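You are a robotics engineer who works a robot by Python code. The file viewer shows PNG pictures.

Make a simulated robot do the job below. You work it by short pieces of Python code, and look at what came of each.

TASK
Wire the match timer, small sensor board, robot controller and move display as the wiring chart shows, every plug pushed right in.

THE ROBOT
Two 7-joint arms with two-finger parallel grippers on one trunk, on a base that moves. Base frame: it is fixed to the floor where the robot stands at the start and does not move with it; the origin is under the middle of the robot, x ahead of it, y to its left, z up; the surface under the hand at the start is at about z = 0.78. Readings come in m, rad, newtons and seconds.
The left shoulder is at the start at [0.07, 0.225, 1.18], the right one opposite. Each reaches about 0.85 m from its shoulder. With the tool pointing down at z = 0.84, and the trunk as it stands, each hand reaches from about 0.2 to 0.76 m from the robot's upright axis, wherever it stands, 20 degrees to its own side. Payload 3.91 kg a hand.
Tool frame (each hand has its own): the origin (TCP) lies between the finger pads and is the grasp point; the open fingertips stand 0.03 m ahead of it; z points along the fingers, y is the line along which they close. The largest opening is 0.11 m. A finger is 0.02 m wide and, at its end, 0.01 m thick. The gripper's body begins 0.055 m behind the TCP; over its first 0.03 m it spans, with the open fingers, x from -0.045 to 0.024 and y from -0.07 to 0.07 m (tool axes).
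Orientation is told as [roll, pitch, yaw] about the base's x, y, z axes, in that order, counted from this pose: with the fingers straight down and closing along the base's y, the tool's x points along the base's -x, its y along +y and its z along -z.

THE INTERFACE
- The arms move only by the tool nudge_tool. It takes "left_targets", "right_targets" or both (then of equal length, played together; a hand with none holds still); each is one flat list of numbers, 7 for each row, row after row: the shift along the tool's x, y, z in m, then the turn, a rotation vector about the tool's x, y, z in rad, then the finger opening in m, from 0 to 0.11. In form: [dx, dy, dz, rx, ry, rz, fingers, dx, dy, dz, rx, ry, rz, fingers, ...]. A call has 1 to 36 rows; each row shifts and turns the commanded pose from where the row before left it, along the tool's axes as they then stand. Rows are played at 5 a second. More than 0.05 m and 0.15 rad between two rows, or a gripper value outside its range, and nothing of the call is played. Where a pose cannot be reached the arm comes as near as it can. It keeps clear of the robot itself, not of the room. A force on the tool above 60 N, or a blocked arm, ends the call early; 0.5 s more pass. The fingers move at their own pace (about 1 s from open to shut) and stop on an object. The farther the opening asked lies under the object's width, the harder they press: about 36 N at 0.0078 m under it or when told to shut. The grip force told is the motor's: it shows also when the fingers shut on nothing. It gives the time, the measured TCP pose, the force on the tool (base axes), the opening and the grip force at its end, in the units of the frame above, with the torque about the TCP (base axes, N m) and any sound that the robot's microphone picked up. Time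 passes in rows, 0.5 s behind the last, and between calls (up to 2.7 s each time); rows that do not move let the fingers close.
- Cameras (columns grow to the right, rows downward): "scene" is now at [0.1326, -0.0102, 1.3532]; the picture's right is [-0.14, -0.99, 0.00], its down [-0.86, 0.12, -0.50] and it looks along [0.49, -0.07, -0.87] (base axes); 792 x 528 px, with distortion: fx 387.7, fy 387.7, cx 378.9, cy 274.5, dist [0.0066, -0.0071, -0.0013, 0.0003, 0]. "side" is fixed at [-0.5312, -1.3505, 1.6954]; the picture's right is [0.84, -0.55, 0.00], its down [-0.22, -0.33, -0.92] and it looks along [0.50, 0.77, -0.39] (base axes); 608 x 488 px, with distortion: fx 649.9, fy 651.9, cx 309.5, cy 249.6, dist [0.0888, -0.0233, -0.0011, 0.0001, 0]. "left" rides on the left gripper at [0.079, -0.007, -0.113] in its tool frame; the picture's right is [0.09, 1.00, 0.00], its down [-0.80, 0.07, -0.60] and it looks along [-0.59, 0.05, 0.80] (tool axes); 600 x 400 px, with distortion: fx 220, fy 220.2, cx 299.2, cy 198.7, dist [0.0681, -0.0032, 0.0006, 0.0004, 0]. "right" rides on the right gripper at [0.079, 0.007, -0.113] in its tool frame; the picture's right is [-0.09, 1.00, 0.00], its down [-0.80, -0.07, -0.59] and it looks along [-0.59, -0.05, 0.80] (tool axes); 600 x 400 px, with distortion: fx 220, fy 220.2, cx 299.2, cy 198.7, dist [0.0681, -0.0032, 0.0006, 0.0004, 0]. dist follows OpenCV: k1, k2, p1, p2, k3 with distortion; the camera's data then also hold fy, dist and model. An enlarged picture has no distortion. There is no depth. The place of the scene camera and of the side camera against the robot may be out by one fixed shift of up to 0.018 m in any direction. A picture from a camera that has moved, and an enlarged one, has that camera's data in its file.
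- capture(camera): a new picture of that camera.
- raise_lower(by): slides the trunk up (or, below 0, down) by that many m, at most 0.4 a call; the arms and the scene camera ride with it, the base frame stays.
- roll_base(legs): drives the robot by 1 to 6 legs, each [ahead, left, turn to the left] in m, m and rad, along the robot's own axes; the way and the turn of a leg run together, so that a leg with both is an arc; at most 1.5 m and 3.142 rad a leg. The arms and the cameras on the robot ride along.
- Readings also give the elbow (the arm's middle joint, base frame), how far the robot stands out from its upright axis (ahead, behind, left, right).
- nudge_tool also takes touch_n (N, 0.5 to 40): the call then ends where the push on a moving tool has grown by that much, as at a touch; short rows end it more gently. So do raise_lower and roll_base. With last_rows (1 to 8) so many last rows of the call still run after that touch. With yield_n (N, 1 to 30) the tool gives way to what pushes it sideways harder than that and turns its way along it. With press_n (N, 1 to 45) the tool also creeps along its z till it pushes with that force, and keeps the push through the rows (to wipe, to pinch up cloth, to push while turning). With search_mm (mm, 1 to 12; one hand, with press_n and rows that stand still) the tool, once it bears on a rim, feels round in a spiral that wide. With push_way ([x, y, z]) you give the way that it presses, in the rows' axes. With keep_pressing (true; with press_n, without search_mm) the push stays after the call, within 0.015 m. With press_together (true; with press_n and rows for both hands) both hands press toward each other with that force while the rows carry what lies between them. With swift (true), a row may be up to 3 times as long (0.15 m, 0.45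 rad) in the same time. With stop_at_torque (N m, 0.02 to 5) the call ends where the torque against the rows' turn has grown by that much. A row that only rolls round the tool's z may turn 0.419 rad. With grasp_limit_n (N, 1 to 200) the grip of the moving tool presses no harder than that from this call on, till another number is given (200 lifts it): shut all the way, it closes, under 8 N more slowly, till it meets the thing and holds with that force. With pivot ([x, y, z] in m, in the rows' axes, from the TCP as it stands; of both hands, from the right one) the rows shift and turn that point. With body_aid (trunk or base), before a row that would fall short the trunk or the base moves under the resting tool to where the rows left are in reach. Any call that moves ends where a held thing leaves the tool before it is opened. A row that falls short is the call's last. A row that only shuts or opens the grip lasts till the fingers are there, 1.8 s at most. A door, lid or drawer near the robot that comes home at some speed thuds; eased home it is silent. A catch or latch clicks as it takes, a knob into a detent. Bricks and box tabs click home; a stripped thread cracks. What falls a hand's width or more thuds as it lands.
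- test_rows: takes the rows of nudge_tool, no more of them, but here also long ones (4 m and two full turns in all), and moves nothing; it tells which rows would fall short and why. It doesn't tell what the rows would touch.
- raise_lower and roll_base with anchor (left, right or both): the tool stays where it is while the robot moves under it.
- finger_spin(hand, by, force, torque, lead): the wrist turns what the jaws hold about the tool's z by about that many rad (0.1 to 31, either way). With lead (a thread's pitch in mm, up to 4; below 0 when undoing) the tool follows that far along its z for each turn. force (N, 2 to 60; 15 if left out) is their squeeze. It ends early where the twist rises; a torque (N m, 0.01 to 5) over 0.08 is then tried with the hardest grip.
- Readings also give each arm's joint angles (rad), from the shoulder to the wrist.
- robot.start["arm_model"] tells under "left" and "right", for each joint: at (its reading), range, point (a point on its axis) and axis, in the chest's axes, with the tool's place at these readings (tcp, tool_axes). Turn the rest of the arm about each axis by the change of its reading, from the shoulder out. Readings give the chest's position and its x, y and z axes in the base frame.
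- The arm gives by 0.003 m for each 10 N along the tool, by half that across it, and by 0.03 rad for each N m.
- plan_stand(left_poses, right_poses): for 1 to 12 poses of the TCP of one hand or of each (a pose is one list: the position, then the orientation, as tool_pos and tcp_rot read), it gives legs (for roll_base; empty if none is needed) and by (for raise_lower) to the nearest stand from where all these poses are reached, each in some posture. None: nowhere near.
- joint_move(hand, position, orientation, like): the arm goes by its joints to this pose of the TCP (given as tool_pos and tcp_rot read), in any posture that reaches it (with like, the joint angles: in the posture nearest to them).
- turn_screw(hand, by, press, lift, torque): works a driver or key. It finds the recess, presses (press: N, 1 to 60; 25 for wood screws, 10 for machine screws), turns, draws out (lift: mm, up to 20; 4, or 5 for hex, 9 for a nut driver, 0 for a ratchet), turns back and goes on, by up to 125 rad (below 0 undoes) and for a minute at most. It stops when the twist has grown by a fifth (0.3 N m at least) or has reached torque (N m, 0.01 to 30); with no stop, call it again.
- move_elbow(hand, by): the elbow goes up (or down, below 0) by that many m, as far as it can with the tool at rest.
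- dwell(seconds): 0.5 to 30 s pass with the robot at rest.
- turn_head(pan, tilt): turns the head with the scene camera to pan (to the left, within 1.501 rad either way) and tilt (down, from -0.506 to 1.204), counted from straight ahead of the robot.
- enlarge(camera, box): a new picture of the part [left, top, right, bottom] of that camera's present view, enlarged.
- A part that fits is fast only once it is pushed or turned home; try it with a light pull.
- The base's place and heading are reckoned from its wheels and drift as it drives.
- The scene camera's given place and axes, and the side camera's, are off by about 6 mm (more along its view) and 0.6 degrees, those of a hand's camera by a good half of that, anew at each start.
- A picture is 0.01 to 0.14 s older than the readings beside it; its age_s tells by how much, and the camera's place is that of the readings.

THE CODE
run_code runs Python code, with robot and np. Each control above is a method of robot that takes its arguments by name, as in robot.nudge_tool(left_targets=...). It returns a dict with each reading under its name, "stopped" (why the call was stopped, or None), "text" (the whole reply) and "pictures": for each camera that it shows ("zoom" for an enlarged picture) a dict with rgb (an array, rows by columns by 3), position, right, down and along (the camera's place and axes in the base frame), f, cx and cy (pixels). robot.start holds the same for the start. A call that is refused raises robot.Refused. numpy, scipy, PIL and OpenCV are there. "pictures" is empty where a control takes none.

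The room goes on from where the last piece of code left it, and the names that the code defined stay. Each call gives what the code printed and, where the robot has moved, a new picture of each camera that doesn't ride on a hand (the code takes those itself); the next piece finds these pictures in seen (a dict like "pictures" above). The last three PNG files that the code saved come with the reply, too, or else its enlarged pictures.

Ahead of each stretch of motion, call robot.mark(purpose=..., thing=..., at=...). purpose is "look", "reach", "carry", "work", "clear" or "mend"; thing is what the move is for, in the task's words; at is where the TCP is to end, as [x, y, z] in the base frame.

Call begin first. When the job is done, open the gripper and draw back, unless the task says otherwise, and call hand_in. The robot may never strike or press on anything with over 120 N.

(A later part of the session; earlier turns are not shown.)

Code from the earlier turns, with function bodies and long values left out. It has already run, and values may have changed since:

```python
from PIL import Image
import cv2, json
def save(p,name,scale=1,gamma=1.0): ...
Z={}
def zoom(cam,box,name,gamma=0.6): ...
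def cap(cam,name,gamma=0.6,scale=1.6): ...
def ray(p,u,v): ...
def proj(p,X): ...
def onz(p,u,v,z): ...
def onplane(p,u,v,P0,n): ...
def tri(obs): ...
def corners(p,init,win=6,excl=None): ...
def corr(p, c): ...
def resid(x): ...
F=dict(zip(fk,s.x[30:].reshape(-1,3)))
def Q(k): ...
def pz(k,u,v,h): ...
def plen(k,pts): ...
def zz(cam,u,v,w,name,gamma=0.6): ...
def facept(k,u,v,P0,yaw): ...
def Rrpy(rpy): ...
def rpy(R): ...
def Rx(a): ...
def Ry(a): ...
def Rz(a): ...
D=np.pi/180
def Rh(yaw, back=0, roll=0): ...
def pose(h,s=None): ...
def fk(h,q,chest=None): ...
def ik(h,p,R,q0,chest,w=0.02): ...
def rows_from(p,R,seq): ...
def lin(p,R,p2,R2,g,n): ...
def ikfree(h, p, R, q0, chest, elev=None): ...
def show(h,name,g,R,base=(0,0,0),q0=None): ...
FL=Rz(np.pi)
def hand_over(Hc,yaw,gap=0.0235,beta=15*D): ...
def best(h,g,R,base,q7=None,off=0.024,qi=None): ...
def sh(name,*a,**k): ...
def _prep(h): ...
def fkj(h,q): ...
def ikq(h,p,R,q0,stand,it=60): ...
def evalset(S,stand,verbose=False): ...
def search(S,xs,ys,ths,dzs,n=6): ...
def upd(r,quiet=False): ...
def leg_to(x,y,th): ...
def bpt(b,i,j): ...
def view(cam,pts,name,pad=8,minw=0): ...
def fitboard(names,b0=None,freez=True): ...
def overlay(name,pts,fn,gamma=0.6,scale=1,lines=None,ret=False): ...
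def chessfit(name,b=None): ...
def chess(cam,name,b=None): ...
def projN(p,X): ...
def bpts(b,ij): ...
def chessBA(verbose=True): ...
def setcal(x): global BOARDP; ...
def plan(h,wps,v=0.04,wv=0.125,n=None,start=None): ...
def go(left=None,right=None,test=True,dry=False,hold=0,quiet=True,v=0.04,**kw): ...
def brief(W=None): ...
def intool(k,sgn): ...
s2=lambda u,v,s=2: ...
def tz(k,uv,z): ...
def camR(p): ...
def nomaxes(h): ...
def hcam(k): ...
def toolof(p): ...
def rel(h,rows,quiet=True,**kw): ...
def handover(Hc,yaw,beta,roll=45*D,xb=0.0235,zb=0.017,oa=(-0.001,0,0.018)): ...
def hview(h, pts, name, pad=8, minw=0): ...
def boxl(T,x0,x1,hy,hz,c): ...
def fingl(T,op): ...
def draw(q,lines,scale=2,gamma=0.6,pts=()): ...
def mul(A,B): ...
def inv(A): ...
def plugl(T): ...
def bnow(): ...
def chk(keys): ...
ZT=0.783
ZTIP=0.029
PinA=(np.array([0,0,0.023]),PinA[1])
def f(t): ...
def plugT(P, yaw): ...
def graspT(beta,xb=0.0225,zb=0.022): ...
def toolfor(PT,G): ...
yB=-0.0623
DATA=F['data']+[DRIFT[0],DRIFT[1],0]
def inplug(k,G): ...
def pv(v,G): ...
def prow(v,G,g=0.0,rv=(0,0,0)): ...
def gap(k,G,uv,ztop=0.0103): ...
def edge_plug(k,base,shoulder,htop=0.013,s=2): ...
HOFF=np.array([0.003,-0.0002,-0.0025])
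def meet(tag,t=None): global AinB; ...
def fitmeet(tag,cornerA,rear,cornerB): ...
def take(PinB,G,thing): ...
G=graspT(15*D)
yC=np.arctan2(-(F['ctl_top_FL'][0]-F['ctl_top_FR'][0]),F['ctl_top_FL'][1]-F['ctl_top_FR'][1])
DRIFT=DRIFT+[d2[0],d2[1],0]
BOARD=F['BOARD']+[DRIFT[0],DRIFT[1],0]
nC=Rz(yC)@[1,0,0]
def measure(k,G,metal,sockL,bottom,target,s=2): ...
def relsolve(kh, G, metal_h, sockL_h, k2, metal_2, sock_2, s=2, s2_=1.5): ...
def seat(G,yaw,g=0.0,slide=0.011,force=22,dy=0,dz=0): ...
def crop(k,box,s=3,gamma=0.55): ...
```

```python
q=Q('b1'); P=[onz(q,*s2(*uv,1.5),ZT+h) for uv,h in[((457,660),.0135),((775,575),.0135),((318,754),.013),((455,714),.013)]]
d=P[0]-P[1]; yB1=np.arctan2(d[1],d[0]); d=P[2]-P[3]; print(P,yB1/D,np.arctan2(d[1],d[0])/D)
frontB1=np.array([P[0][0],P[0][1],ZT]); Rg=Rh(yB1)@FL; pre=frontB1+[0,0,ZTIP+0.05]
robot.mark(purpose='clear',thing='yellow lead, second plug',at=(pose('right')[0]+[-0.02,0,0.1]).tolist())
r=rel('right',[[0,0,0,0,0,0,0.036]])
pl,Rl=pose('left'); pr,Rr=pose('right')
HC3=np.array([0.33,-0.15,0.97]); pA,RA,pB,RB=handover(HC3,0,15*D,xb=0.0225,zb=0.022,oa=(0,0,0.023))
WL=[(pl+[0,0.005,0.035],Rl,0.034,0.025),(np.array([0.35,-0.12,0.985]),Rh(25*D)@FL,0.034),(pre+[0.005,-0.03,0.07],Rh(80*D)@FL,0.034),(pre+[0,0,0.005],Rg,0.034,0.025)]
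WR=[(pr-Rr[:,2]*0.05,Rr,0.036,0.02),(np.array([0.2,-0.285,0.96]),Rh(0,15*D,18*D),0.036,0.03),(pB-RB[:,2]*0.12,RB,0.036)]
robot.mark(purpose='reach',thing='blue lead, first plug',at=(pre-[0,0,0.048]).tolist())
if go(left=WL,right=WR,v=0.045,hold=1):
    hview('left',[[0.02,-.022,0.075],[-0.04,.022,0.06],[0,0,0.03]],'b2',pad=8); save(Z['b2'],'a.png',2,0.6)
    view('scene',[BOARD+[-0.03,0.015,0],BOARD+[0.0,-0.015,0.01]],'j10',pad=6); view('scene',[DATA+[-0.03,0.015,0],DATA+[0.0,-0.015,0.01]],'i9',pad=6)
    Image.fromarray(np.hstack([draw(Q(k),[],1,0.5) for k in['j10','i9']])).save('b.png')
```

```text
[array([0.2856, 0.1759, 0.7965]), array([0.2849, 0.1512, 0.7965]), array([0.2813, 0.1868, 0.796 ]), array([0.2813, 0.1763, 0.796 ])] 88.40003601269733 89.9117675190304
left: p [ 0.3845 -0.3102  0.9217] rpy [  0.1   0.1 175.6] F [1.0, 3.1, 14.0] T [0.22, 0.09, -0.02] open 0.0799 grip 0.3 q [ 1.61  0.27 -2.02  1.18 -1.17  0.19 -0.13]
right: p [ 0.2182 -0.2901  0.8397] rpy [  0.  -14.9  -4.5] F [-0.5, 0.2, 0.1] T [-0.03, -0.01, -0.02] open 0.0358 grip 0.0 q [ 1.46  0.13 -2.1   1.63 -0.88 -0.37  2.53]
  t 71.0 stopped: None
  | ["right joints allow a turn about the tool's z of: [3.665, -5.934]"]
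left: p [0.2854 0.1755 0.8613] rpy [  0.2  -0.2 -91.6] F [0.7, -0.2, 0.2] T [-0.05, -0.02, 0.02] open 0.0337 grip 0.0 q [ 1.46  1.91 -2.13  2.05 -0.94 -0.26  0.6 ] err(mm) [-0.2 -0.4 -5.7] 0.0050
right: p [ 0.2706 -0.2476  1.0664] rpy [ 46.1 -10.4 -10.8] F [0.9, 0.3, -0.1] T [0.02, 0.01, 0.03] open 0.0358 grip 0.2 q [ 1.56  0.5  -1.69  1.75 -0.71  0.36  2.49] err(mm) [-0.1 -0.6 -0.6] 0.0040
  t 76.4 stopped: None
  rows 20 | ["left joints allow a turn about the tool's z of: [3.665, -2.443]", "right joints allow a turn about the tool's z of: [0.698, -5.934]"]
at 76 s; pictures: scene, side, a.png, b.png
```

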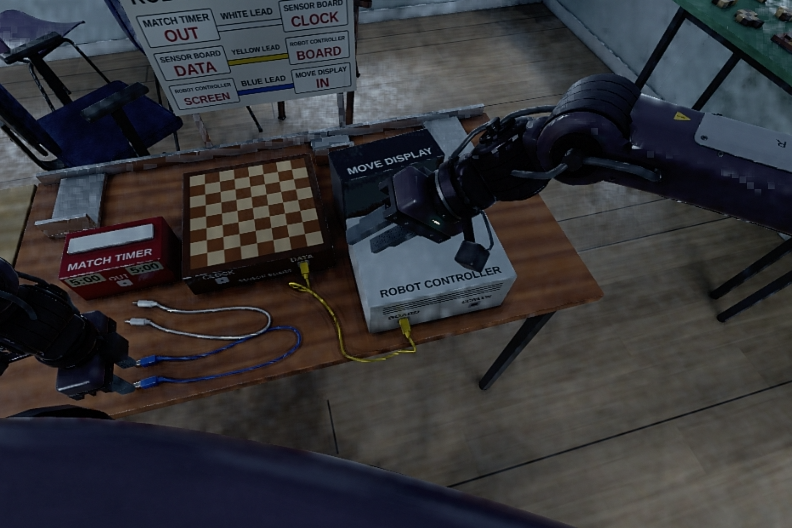

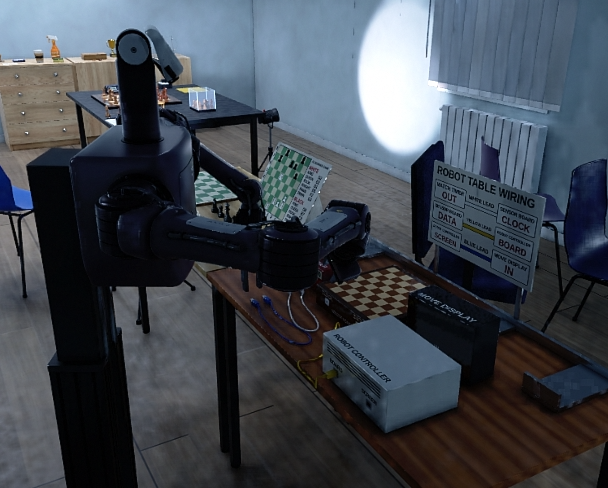

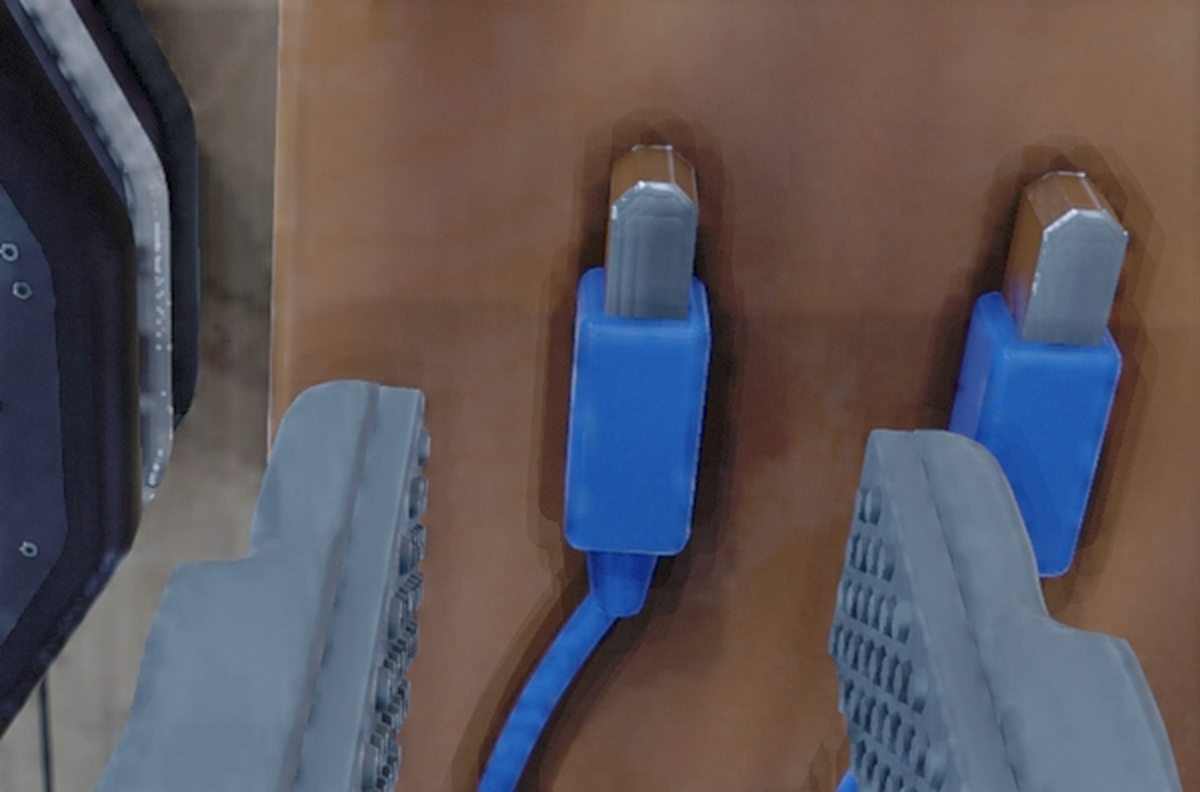

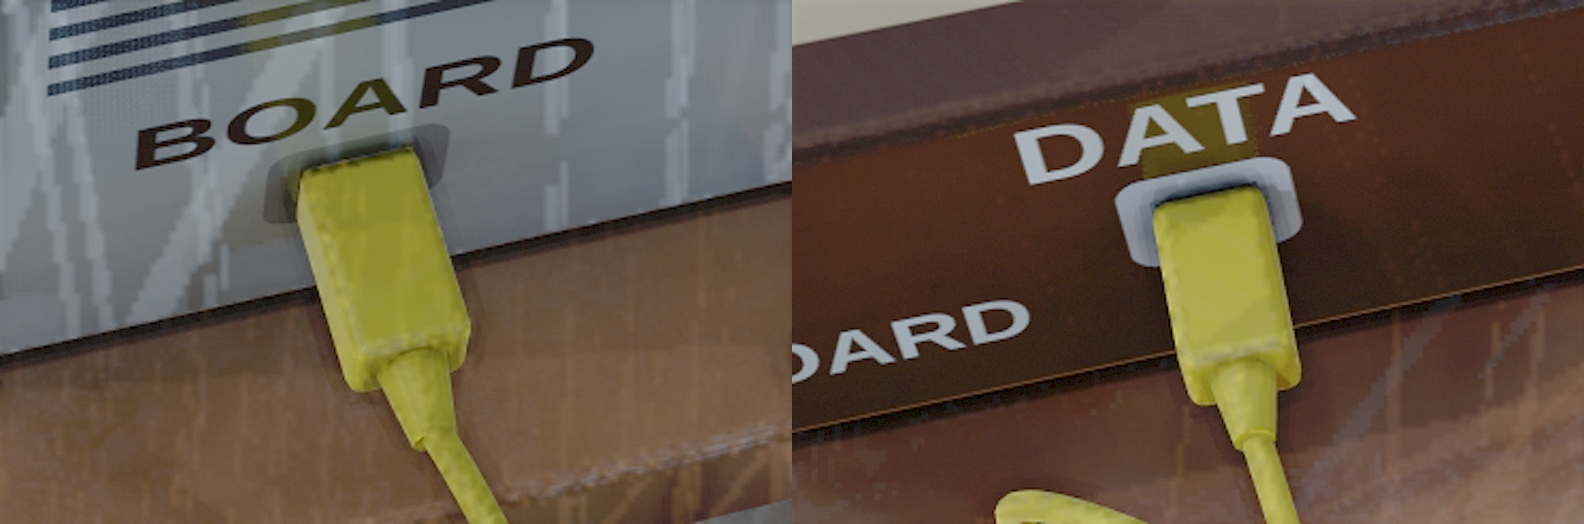

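```python
def seatgap(k,S,yaw,plate,front,hp=0.0103,hb=0.006):
    q=Q(k); n=Rz(yaw)@[1,0,0]; A=onz(q,*plate,S[2]+hp); B=onz(q,*front,S[2]+hb); return 1000*((A-B)@n)
print('gap mm BOARD',seatgap('j10',BOARD,yC,(358,138),(361,157)),'DATA',seatgap('i9',DATA,yB,(408,169),(414,195)))
b,ang=edge_plug('b2',[(605,315),(688,321)],[(612,203),(699,208)])
dz=b[2]+0.013-ZTIP-0.002; print(dz)
r=rel('left',[[b[0],b[1],dz*0.5,0,0,ang*0.7,0.034],[0,0,dz*0.35,0,0,0,0.034],[0,0,dz*0.15,0,0,0,0.034]],touch_n=4)
r=rel('left',[[0,0,0,0,0,0,0.005]])
hview('left',[[0.02,-.022,0.025],[-0.04,.03,0.015]],'b3',pad=10)
Image.fromarray(draw(hcam('b3'),plugl(PinA),1.5)).save('a.png')
```

```text
gap mm BOARD 0.5981806532422431 DATA 1.2701141456679836
front [ 1.8005  1.2784 65.5291] width 7.96744480047294 8.04463931467374 len 10.965814064090956 angle -1.7629830787603002
0.04752913587876363
left: p [0.2863 0.1762 0.812 ] rpy [ -0.2  -0.4 -90.5] F [0.9, -0.4, -0.7] T [0.01, -0.02, 0.01] open 0.0337 grip 0.1 q [ 1.32  1.76 -2.2   1.94 -0.72 -0.23  0.63]
right: p [ 0.271  -0.2476  1.0663] rpy [ 46.1 -10.4 -10.8] F [0.4, 0.3, 0.6] T [0.02, -0.03, 0.0] open 0.0358 grip 0.0 q [ 1.56  0.5  -1.69  1.75 -0.71  0.36  2.49]
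  t 78.7 stopped: None
  | ["left joints allow a turn about the tool's z of: [3.665, -2.443]"]
left: p [0.286  0.1758 0.8121] rpy [ -0.1   0.3 -90.6] F [0.4, -0.2, 0.0] T [0.04, -0.01, -0.01] open 0.0119 grip 24.3 q [ 1.32  1.75 -2.2   1.94 -0.72 -0.24  0.64]
right: p [ 0.2707 -0.2473  1.0663] rpy [ 46.1 -10.4 -10.8] F [-0.1, -0.4, 0.3] T [0.01, -0.05, -0.01] open 0.0358 grip 0.0 q [ 1.56  0.5  -1.69  1.75 -0.71  0.36  2.49]
  t 80.1 stopped: None
  | ["left joints allow a turn about the tool's z of: [3.665, -2.443]"]
at 80 s; pictures: scene, side, a.png
```

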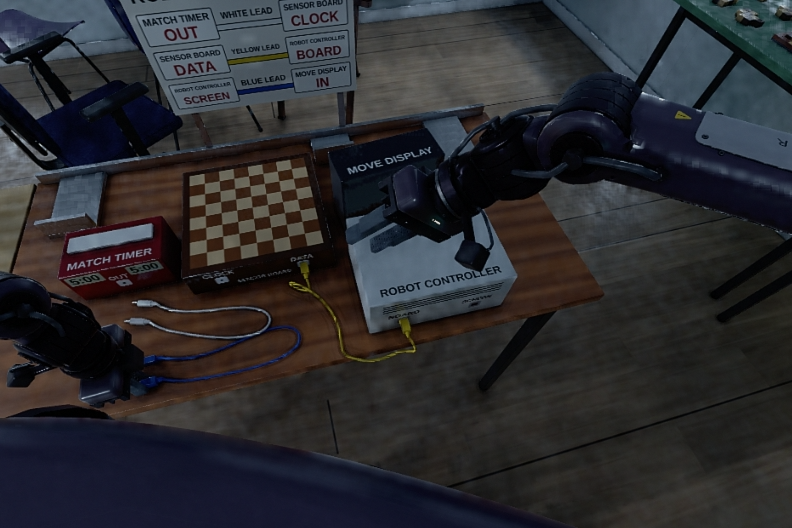

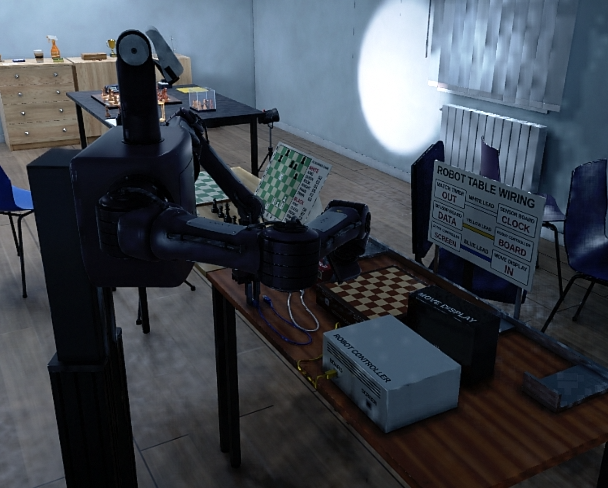

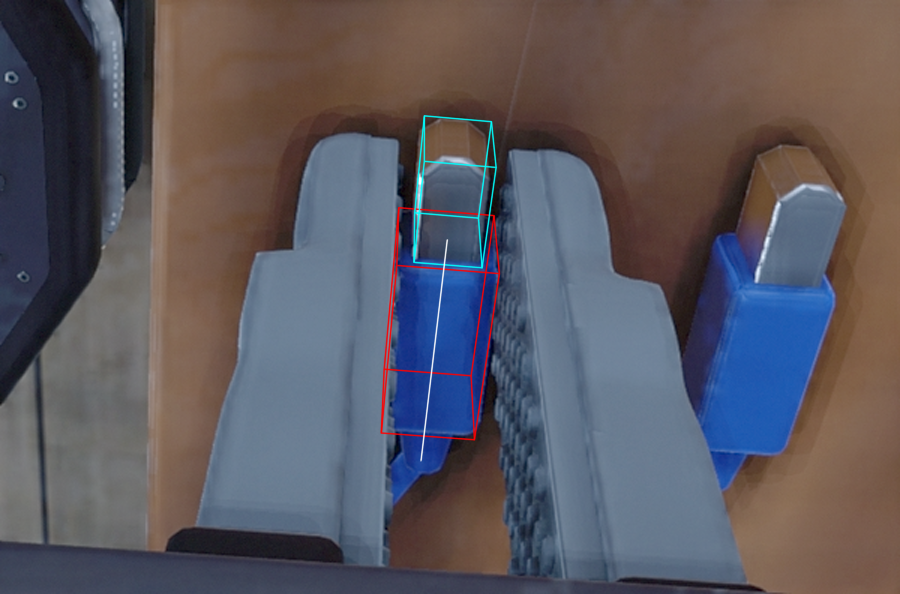

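```python
pl,Rl=pose('left'); pr,Rr=pose('right')
WL=[(pl+[0,-0.003,0.05],Rl,0.005,0.025),(np.array([0.29,0.11,0.95]),Rh(68*D,0,-5*D)@FL,0.005),(np.array([0.31,-0.02,0.99]),Rh(30*D,0,-25*D)@FL,0.005),(pA,RA,0.005)]
WR=[(pB+RB@HOFF-RB[:,2]*0.045,RB,0.036)]
robot.mark(purpose='carry',thing='blue lead, first plug: to the other hand for a quarter roll',at=pA.tolist())
if go(left=WL,right=WR,v=0.035,hold=1): meet('m3')
```

```text
left: p [ 0.3315 -0.13    0.9893] rpy [  45.3    0.1 -179.5] F [0.1, 0.1, -0.9] T [0.0, 0.02, -0.02] open 0.0119 grip 24.5 q [ 1.36  1.57 -1.79  2.18 -0.5   0.11 -0.47] err(mm) [1.5 3.7 3. ] 0.0099
right: p [ 0.2828 -0.1976  1.0156] rpy [ 46.  -10.8 -10.7] F [0.2, 0.1, 0.3] T [0.0, -0.02, 0.02] open 0.0358 grip 0.0 q [ 1.49  0.34 -1.76  1.67 -0.62  0.25  2.48] err(mm) [-3.8 -0.5 -1.2] 0.0050
  t 84.5 stopped: None
  rows 18 | ["left joints allow a turn about the tool's z of: [2.443, -3.316]", "right joints allow a turn about the tool's z of: [0.873, -6.109]"]
[-0.0297  0.0291  0.0768] [-0.0284  0.0274  0.0763]
at 85 s; pictures: scene, side, a.png, b.png
```

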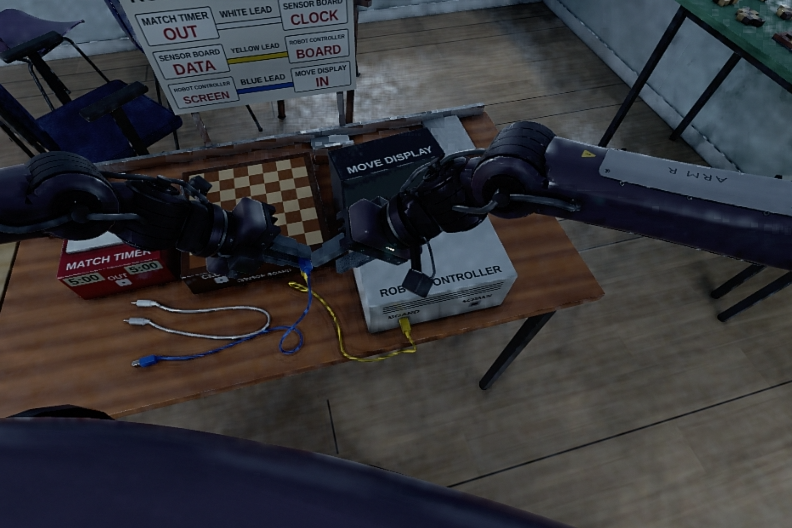

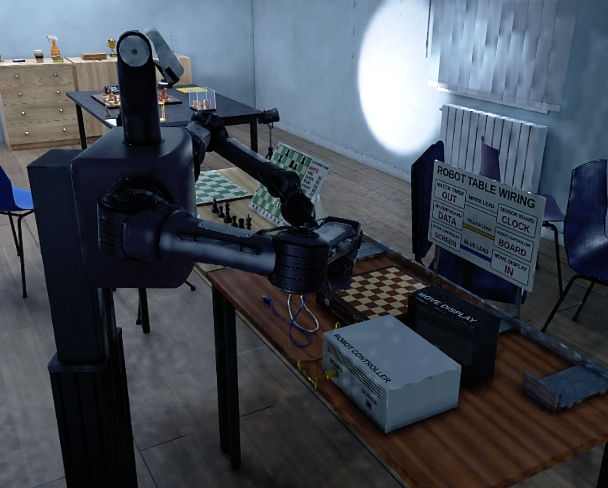

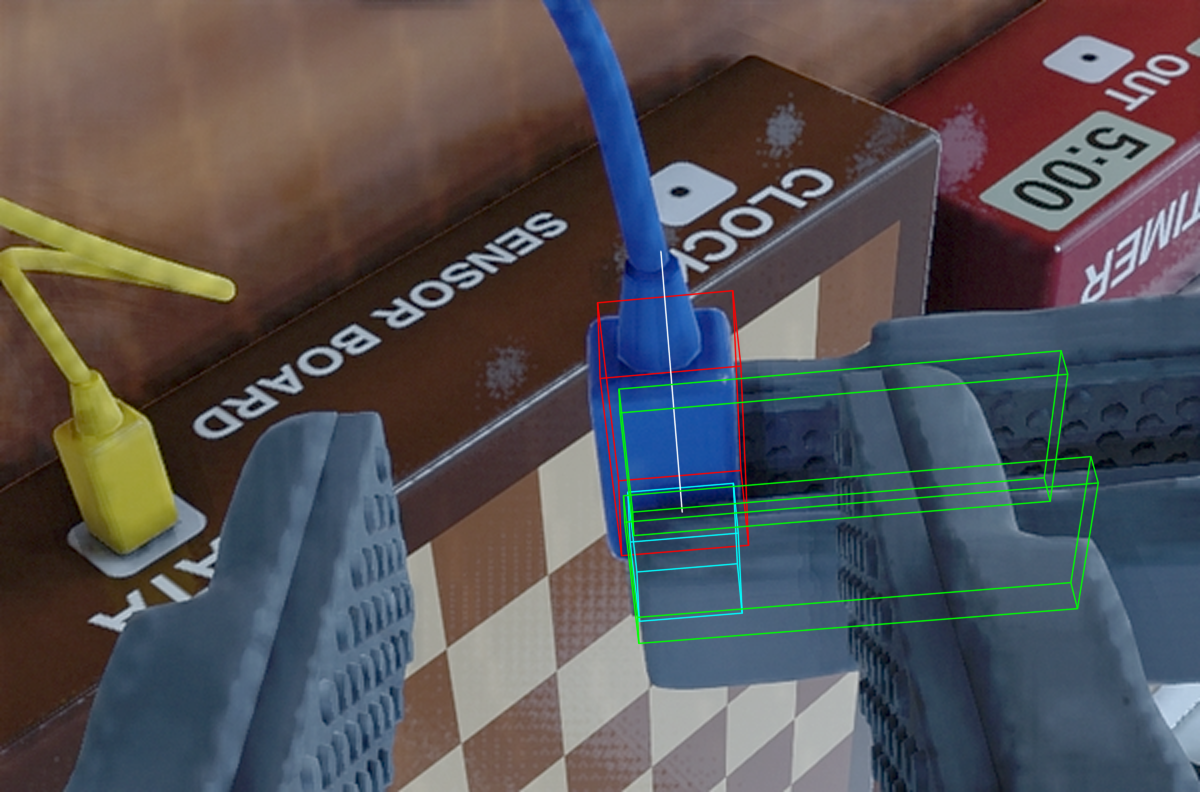

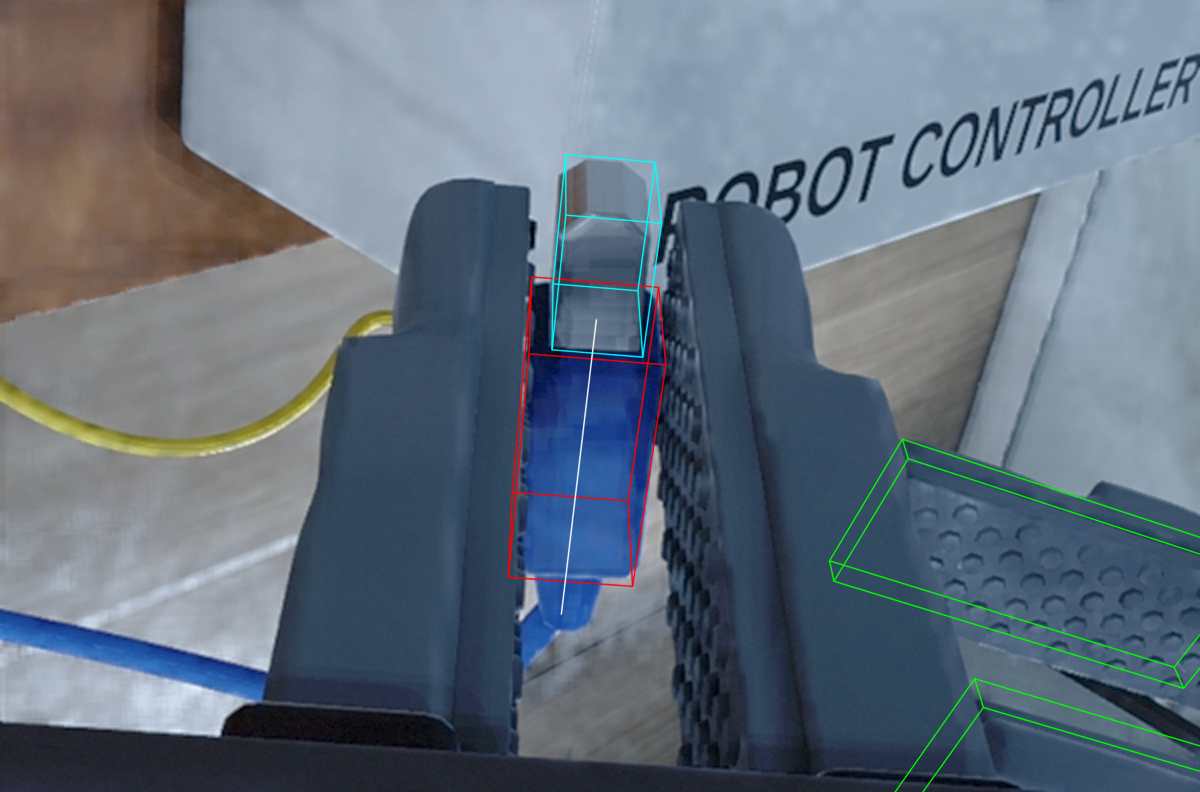

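```python
PinB=fitmeet('m3',(626,510),(659,345),(908,461)); G=graspT(15*D); print(PinB[1][:,0],G[1][:,0])
ok=take(PinB,G,'blue lead, first plug'); print(ok)
hview('right',[[0.025,-.02,0.02],[-0.04,.02,0.02]],'h4',pad=10); Image.fromarray(draw(hcam('h4'),plugl(G),1.5)).save('a.png')
view('scene',[[0.25,0.2,0.79],[0.4,-0.2,0.8],[0.3,-0.15,0.97]],'k0',pad=10); save(Z['k0'],'b.png',1.3,0.55)
```

```text
fit [-0.001  -0.0003 -0.0002] [-2.5 -2.6  3.  -0.7 -2.6  2.6]
[-0.9638  0.0041  0.2665] [-0.9659  0.      0.2588]
shift [-0.0054  0.0045  0.046 ]
left: p [ 0.3317 -0.1298  0.9893] rpy [  45.4    0.1 -179.5] F [0.1, 0.4, 0.1] T [-0.02, 0.01, 0.01] open 0.0119 grip 24.1 q [ 1.36  1.57 -1.79  2.18 -0.5   0.11 -0.47]
right: p [ 0.3    -0.1636  0.9886] rpy [ 46.  -10.8 -10.7] F [0.4, -0.7, 0.2] T [-0.01, -0.01, 0.02] open 0.0358 grip 0.1 q [ 1.42  0.22 -1.77  1.56 -0.6   0.22  2.46]
  t 86.8 stopped: None
  | ["right joints allow a turn about the tool's z of: [1.047, -6.109]"]
left: p [ 0.3315 -0.1298  0.9896] rpy [  45.3    0.1 -179.5] F [-0.2, 0.3, 0.5] T [0.05, -0.01, -0.03] open 0.0119 grip 24.3 q [ 1.36  1.57 -1.79  2.18 -0.5   0.11 -0.47]
right: p [ 0.2998 -0.1633  0.9885] rpy [ 46.  -10.7 -10.7] F [0.3, -0.9, 0.2] T [-0.05, -0.01, -0.03] open 0.0138 grip 36.0 q [ 1.42  0.22 -1.77  1.55 -0.6   0.22  2.47]
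  t 87.7 stopped: None
  | ["right joints allow a turn about the tool's z of: [1.047, -6.109]"]
left: p [ 0.3316 -0.1303  0.988 ] rpy [  45.4   -0.1 -179.5] F [-0.3, 0.2, 0.1] T [0.04, 0.0, -0.02] open 0.0301 grip 0.0 q [ 1.36  1.57 -1.79  2.18 -0.5   0.11 -0.47]
right: p [ 0.3019 -0.163   0.9877] rpy [ 46.  -10.7 -10.7] F [-0.2, 0.3, 0.1] T [-0.02, 0.0, -0.01] open 0.0138 grip 35.6 q [ 1.42  0.22 -1.77  1.56 -0.6   0.22  2.47]
  t 88.5 stopped: None
  | ["left joints allow a turn about the tool's z of: [2.443, -3.316]"]
True
at 89 s; pictures: scene, side, a.png, b.png
```

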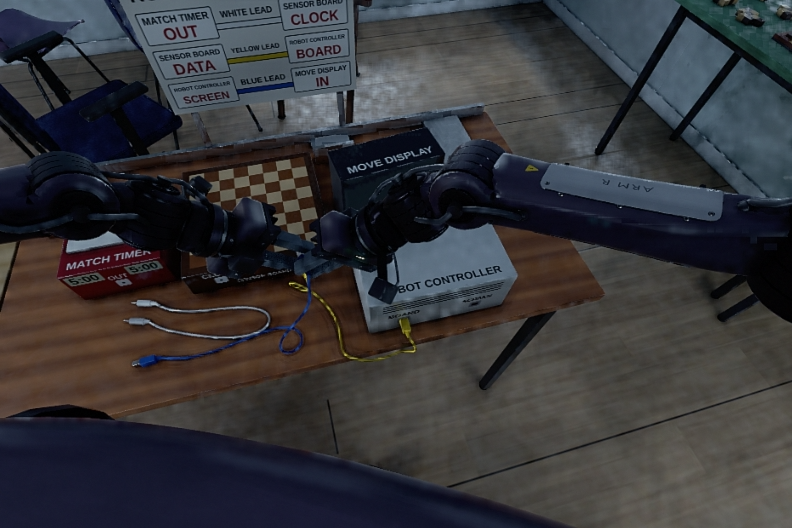

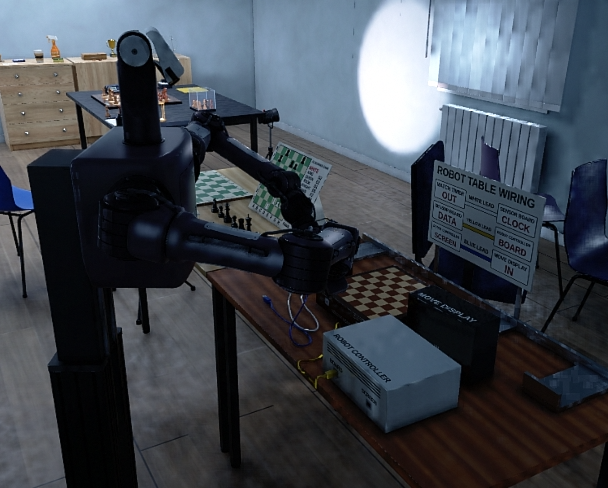

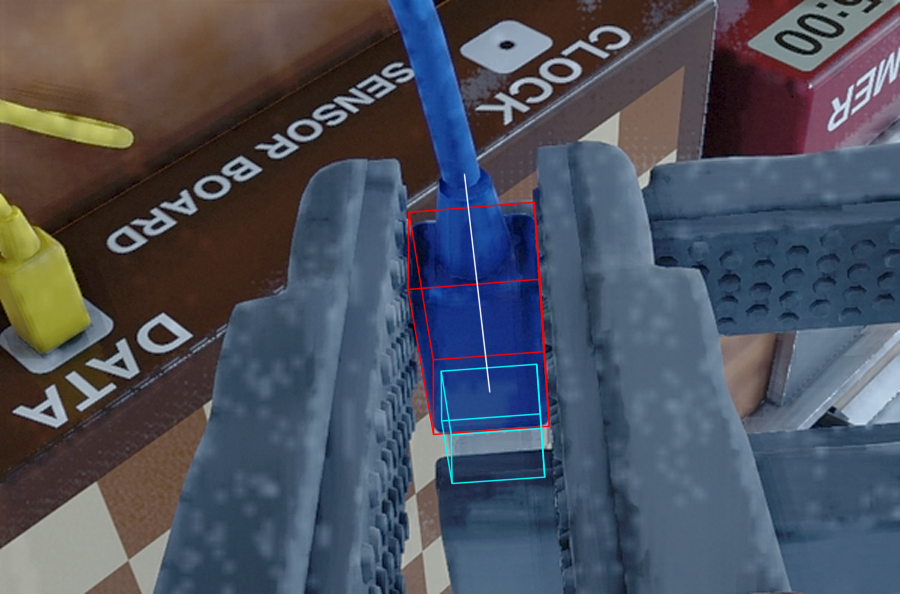

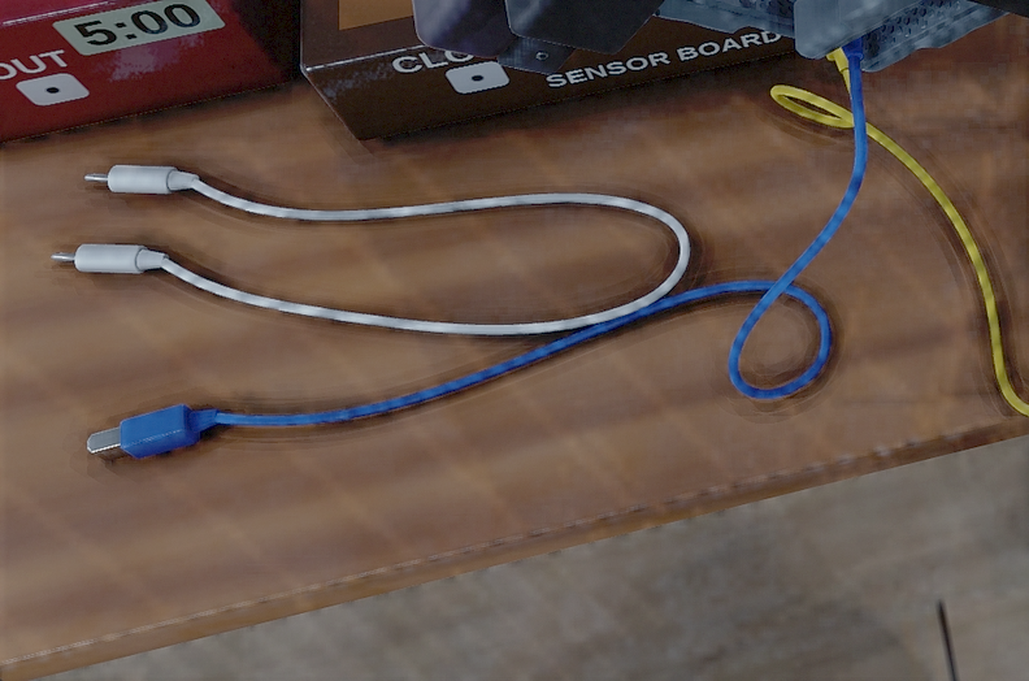

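```python
SCREEN=F['SCREEN']+[DRIFT[0],DRIFT[1],0]
Tpre=toolfor(plugT(SCREEN-nC*0.033+[0,-0.0005,0],yC),G)
pl,Rl=pose('left'); pr,Rr=pose('right'); a=Rl[:,0]
WL=[(pl+a*0.035+[0,0.003,0.003],Rl,0.03,0.02),(np.array([0.39,-0.19,1.0]),Rh(-3*D,0,-28*D)@FL,0.08),(np.array([0.385,-0.30,0.995]),Rh(yC,0,-10*D)@FL,0.08),(np.array([0.375,-0.375,0.96]),Rh(yC)@FL,0.08,0.03),(np.array([0.375,-0.38,0.928]),Rh(yC)@FL,0.08,0.015)]
WR=[(pr-a*0.03+[0,-0.003,0],Rr,0),(np.array([0.25,-0.31,0.985]),Rh(-3*D,15*D,25*D),0),(np.array([0.225,-0.435,0.97]),Rh(yC,15*D,5*D),0),(Tpre[0]+[-0.006,0.0,0.085],Tpre[1],0),(Tpre[0],Tpre[1],0,0.03)]
robot.mark(purpose='carry',thing='blue lead, first plug to robot controller SCREEN',at=Tpre[0].tolist())
if go(left=WL,right=WR,v=0.035,hold=1):
    hview('right',[[0.01,-.025,0.02],[-0.07,.025,0.03]],'k1',pad=10); Image.fromarray(draw(hcam('k1'),plugl(G)[:12],2,0.7)).save('a.png')
    view('side',[SCREEN+[-0.06,0,0.01],SCREEN+[0.01,0,-0.01]],'k2',pad=8); save(Z['k2'],'b.png',1.5,0.55)
```

```text
left: p [ 0.3745 -0.381   0.9304] rpy [ -0.1   0.2 175.5] F [1.0, -0.1, -0.2] T [-0.01, 0.03, 0.01] open 0.0799 grip 0.0 q [ 1.57  0.02 -2.    0.86 -1.23  0.27 -0.18] err(mm) [-0.5 -1.   2.4] 0.0039
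right: p [ 0.1799 -0.4311  0.8407] rpy [  0.1 -15.   -4.3] F [0.2, 0.1, -1.0] T [0.02, -0.01, 0.01] open 0.0138 grip 36.2 q [ 1.53  0.54 -2.18  1.76 -0.74 -0.32  2.21] err(mm) [ 1.5 -2.1  2.1] 0.0034
  t 92.9 stopped: None
  rows 16 | ["left joints allow a turn about the tool's z of: [3.142, -3.491]", "right joints allow a turn about the tool's z of: [1.047, -5.411]"]
at 93 s; pictures: scene, side, a.png, b.png
```

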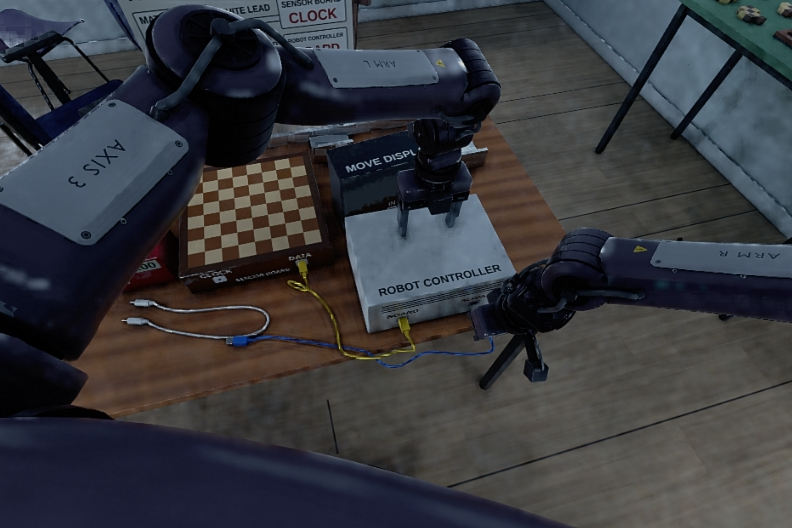

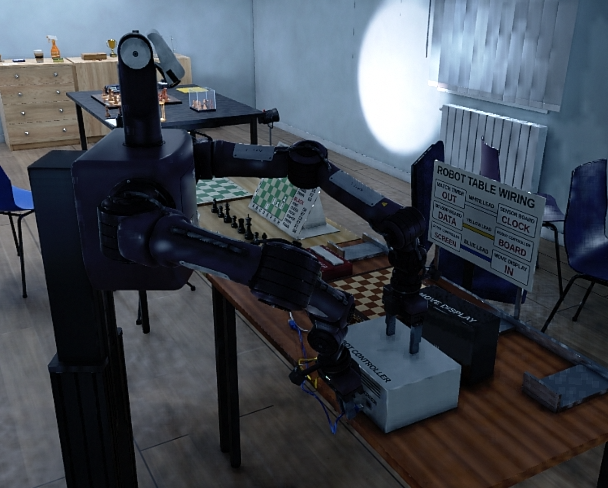

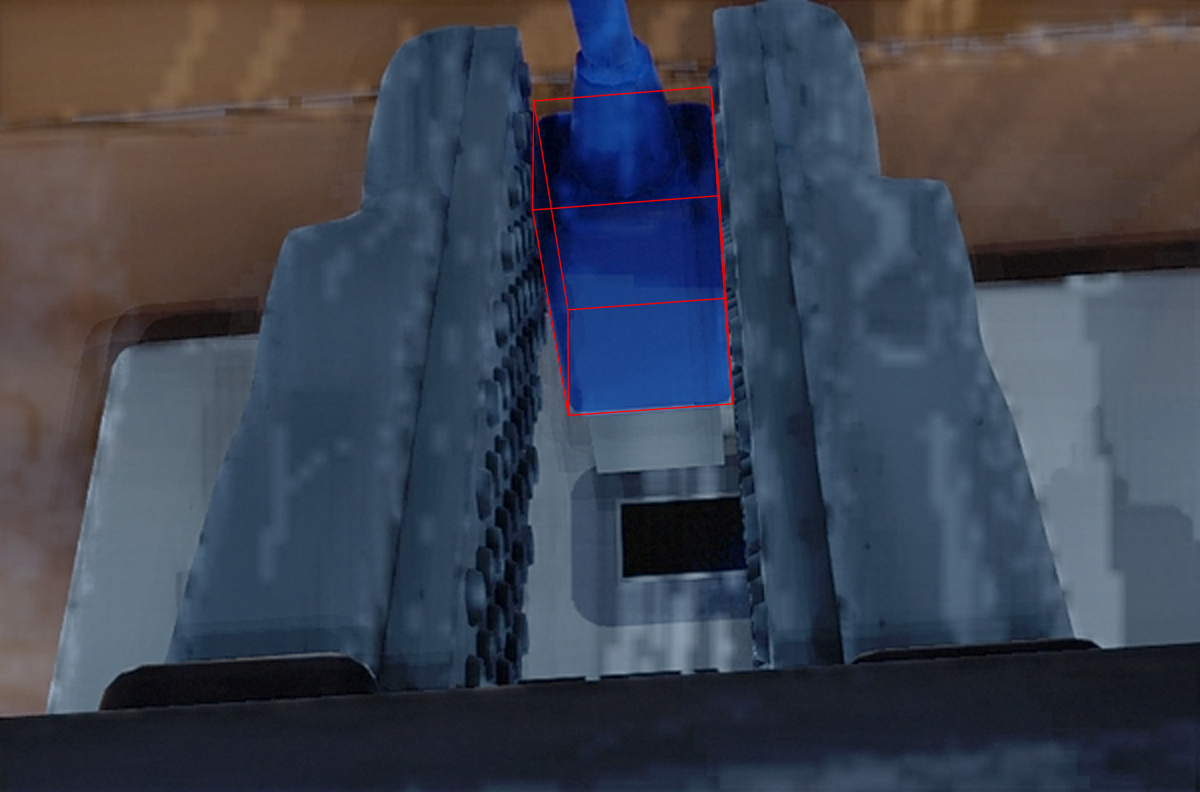

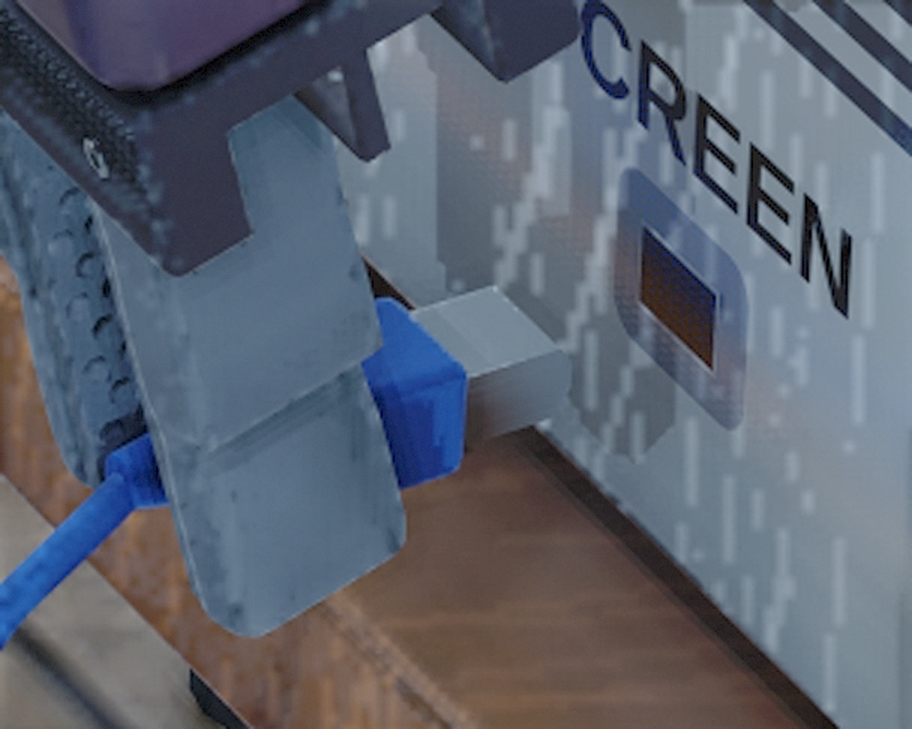

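```python
measure('k1',G,[(597,473),(724,464)],[(621,504),(623,577)],[(135,345),(255,335),(980,282),(1195,266)],SCREEN)
S,M=relsolve('k1',G,[(597,473),(724,464)],[(621,504),(623,577)],'k2',[(496,286),(557,346)],[(644,227),(716,296)])
dv=np.array([S[0]-M[0]-0.004,S[1]-M[1],S[2]]); print(dv)
robot.mark(purpose='work',thing='robot controller (hold it still)',at=[0.375,-0.381,0.92])
r=rel('left',[[0,0,0.007,0,0,0,0.08],[0,0,0,0,0,0,0.08],[0,0,0,0,0,0,0.08]],press_n=15,keep_pressing=True)
robot.mark(purpose='work',thing='blue lead, first plug into SCREEN',at=toolfor(plugT(SCREEN,yC),G)[0].tolist())
r=rel('right',[prow([dv[0]*0.57,dv[1],dv[2]],G),prow([dv[0]*0.43,0,0],G)])
hview('right',[[0.0,-.02,0.02],[-0.055,.02,0.03]],'k3',pad=8); save(Z['k3'],'a.png',2,0.6)
view('side',[SCREEN+[-0.06,0,0.01],SCREEN+[0.01,0,-0.01]],'k4',pad=8); save(Z['k4'],'b.png',1.5,0.55)
```

```text
metal edge [11.2578  0.1871  4.    ] w 11.517598320079637
plug world [ 0.208  -0.4332  0.8194] [ 0.2082 -0.4329  0.8183] [ 0.1107  0.0458 -4.2675] socket by map [31.2104  2.1349 -1.4457]
bottom edge [[34.3, -60.7, -35.9], [34.1, -46.6, -35.9], [34.1, 36.0, -35.9], [34.1, 59.9, -35.9]]
  d 29.2 [[-4.73, -5.18], [-4.72, 3.6]]
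  d 31.2 [[-4.87, -6.61], [-4.86, 2.29]]
  d 33.2 [[-5.01, -8.04], [-5.0, 0.98]]
socket [30.2567  1.5571 -1.4835] metal [11.2578  0.1871  4.    ] [ 0.   0.2  0.  -0.  -0.   0.1]
[ 0.015   0.0014 -0.0015]
left: p [ 0.3753 -0.3812  0.9218] rpy [  0.    0.1 175.5] F [-2.0, 0.9, 18.6] T [0.09, 0.21, -0.01] open 0.0796 grip 0.0 q [ 1.55  0.   -2.02  0.82 -1.22  0.28 -0.2 ]
right: p [ 0.1801 -0.4291  0.8403] rpy [  0.1 -15.   -4.3] F [0.8, 0.2, 0.6] T [0.01, 0.0, 0.0] open 0.0138 grip 36.0 q [ 1.52  0.53 -2.17  1.75 -0.74 -0.31  2.21]
  t 93.9 stopped: None
  | ["left joints allow a turn about the tool's z of: [3.142, -3.491]"]
left: p [ 0.3753 -0.3812  0.9218] rpy [  0.    0.1 175.5] F [0.1, -0.2, 15.6] T [0.06, 0.14, -0.06] open 0.0796 grip 0.0 q [ 1.55  0.   -2.02  0.82 -1.22  0.28 -0.2 ]
right: p [ 0.1946 -0.4299  0.8398] rpy [  0.1 -15.   -4.3] F [-0.2, 0.3, -0.4] T [-0.01, 0.01, -0.02] open 0.0138 grip 35.9 q [ 1.52  0.49 -2.17  1.7  -0.74 -0.28  2.21]
  t 94.7 stopped: None
  | ["right joints allow a turn about the tool's z of: [4.014, -5.411]"]
at 95 s; pictures: scene, side, a.png, b.png
```

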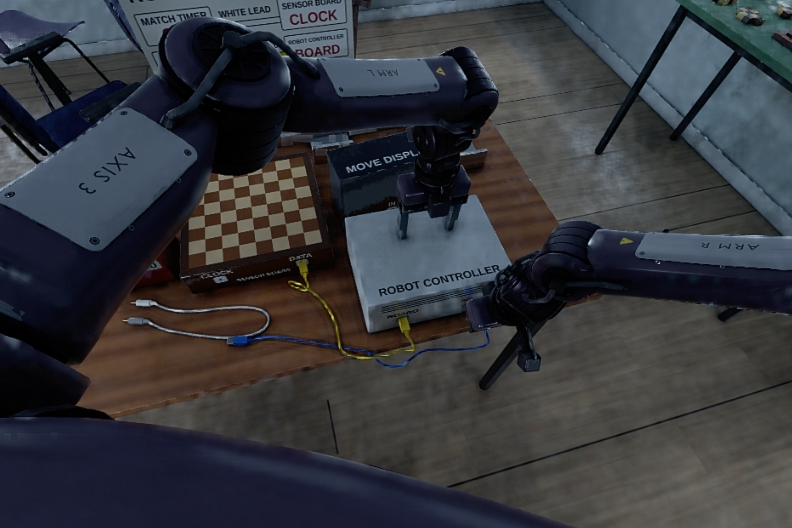

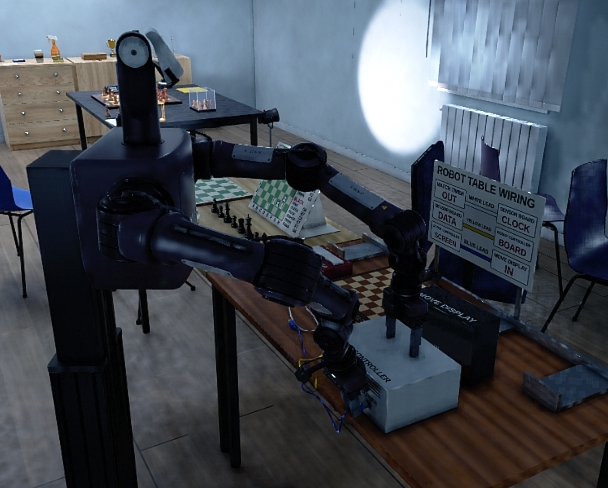

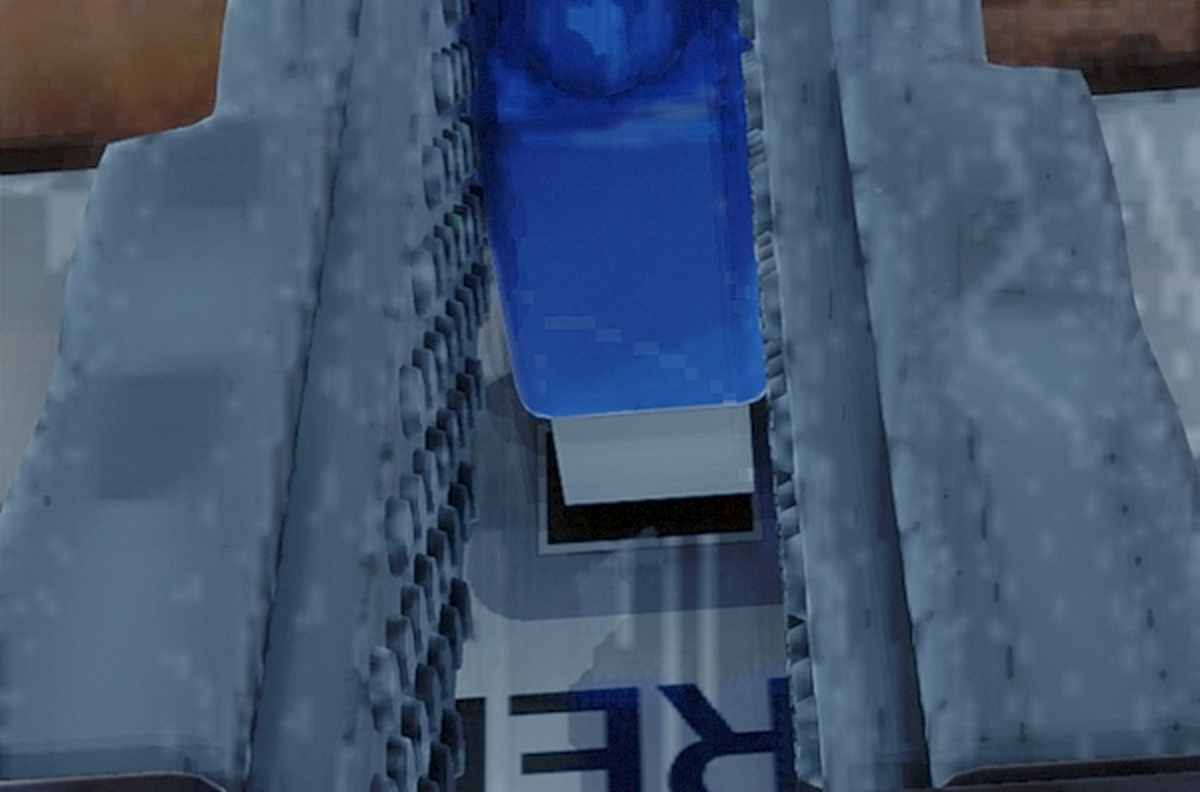

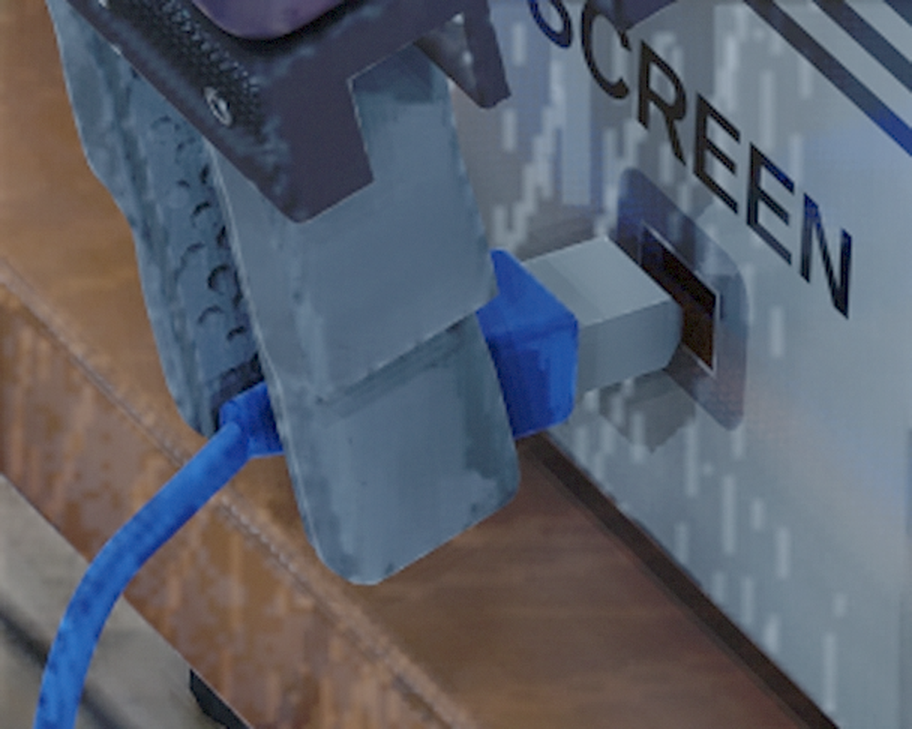

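```python
ok=seat(G,yC,dy=-0.0006,dz=-0.0002); print(ok)
view('side',[SCREEN+[-0.06,0,0.01],SCREEN+[0.01,0,-0.01]],'k5',pad=8)
if ok:
    r=rel('right',[prow([0,0,0],G)]*4,press_n=3,push_way=pv([-1,0,0],G).tolist())
view('side',[SCREEN+[-0.06,0,0.01],SCREEN+[0.01,0,-0.01]],'k6',pad=8)
Image.fromarray(np.hstack([crop(k,(370,100,520,310)) for k in['k5','k6']])).save('a.png')
view('scene',[[0.3,0.05,0.79],[0.36,-0.05,0.79],[0.15,-0.42,0.8],[0.42,-0.14,0.8]],'k7',pad=8); save(Z['k7'],'b.png',1.6,0.55)
view('side',[[0.3,0.05,0.79],[0.15,-0.42,0.75],[0.42,-0.14,0.8]],'k8',pad=8); save(Z['k8'],'c.png',1.6,0.5)
```

```text
left: p [ 0.3752 -0.3812  0.9218] rpy [  0.    0.3 175.5] F [-0.5, 0.4, 15.6] T [0.09, 0.19, 0.0] open 0.0796 grip 0.0 q [ 1.55  0.   -2.02  0.82 -1.22  0.28 -0.2 ]
right: p [ 0.2004 -0.4314  0.8381] rpy [ -0.1 -14.8  -4.2] F [-4.1, -0.3, -0.4] T [0.0, 0.02, 0.02] open 0.0138 grip 35.7 q [ 1.51  0.47 -2.16  1.66 -0.75 -0.27  2.2 ]
  t 96.0 stopped: None
  | ["right joints allow a turn about the tool's z of: [3.84, -5.411]"]
slid [ 0.0059 -0.0011 -0.0018]
stopped early
False
at 96 s; pictures: scene, side, a.png, b.png, c.png
```

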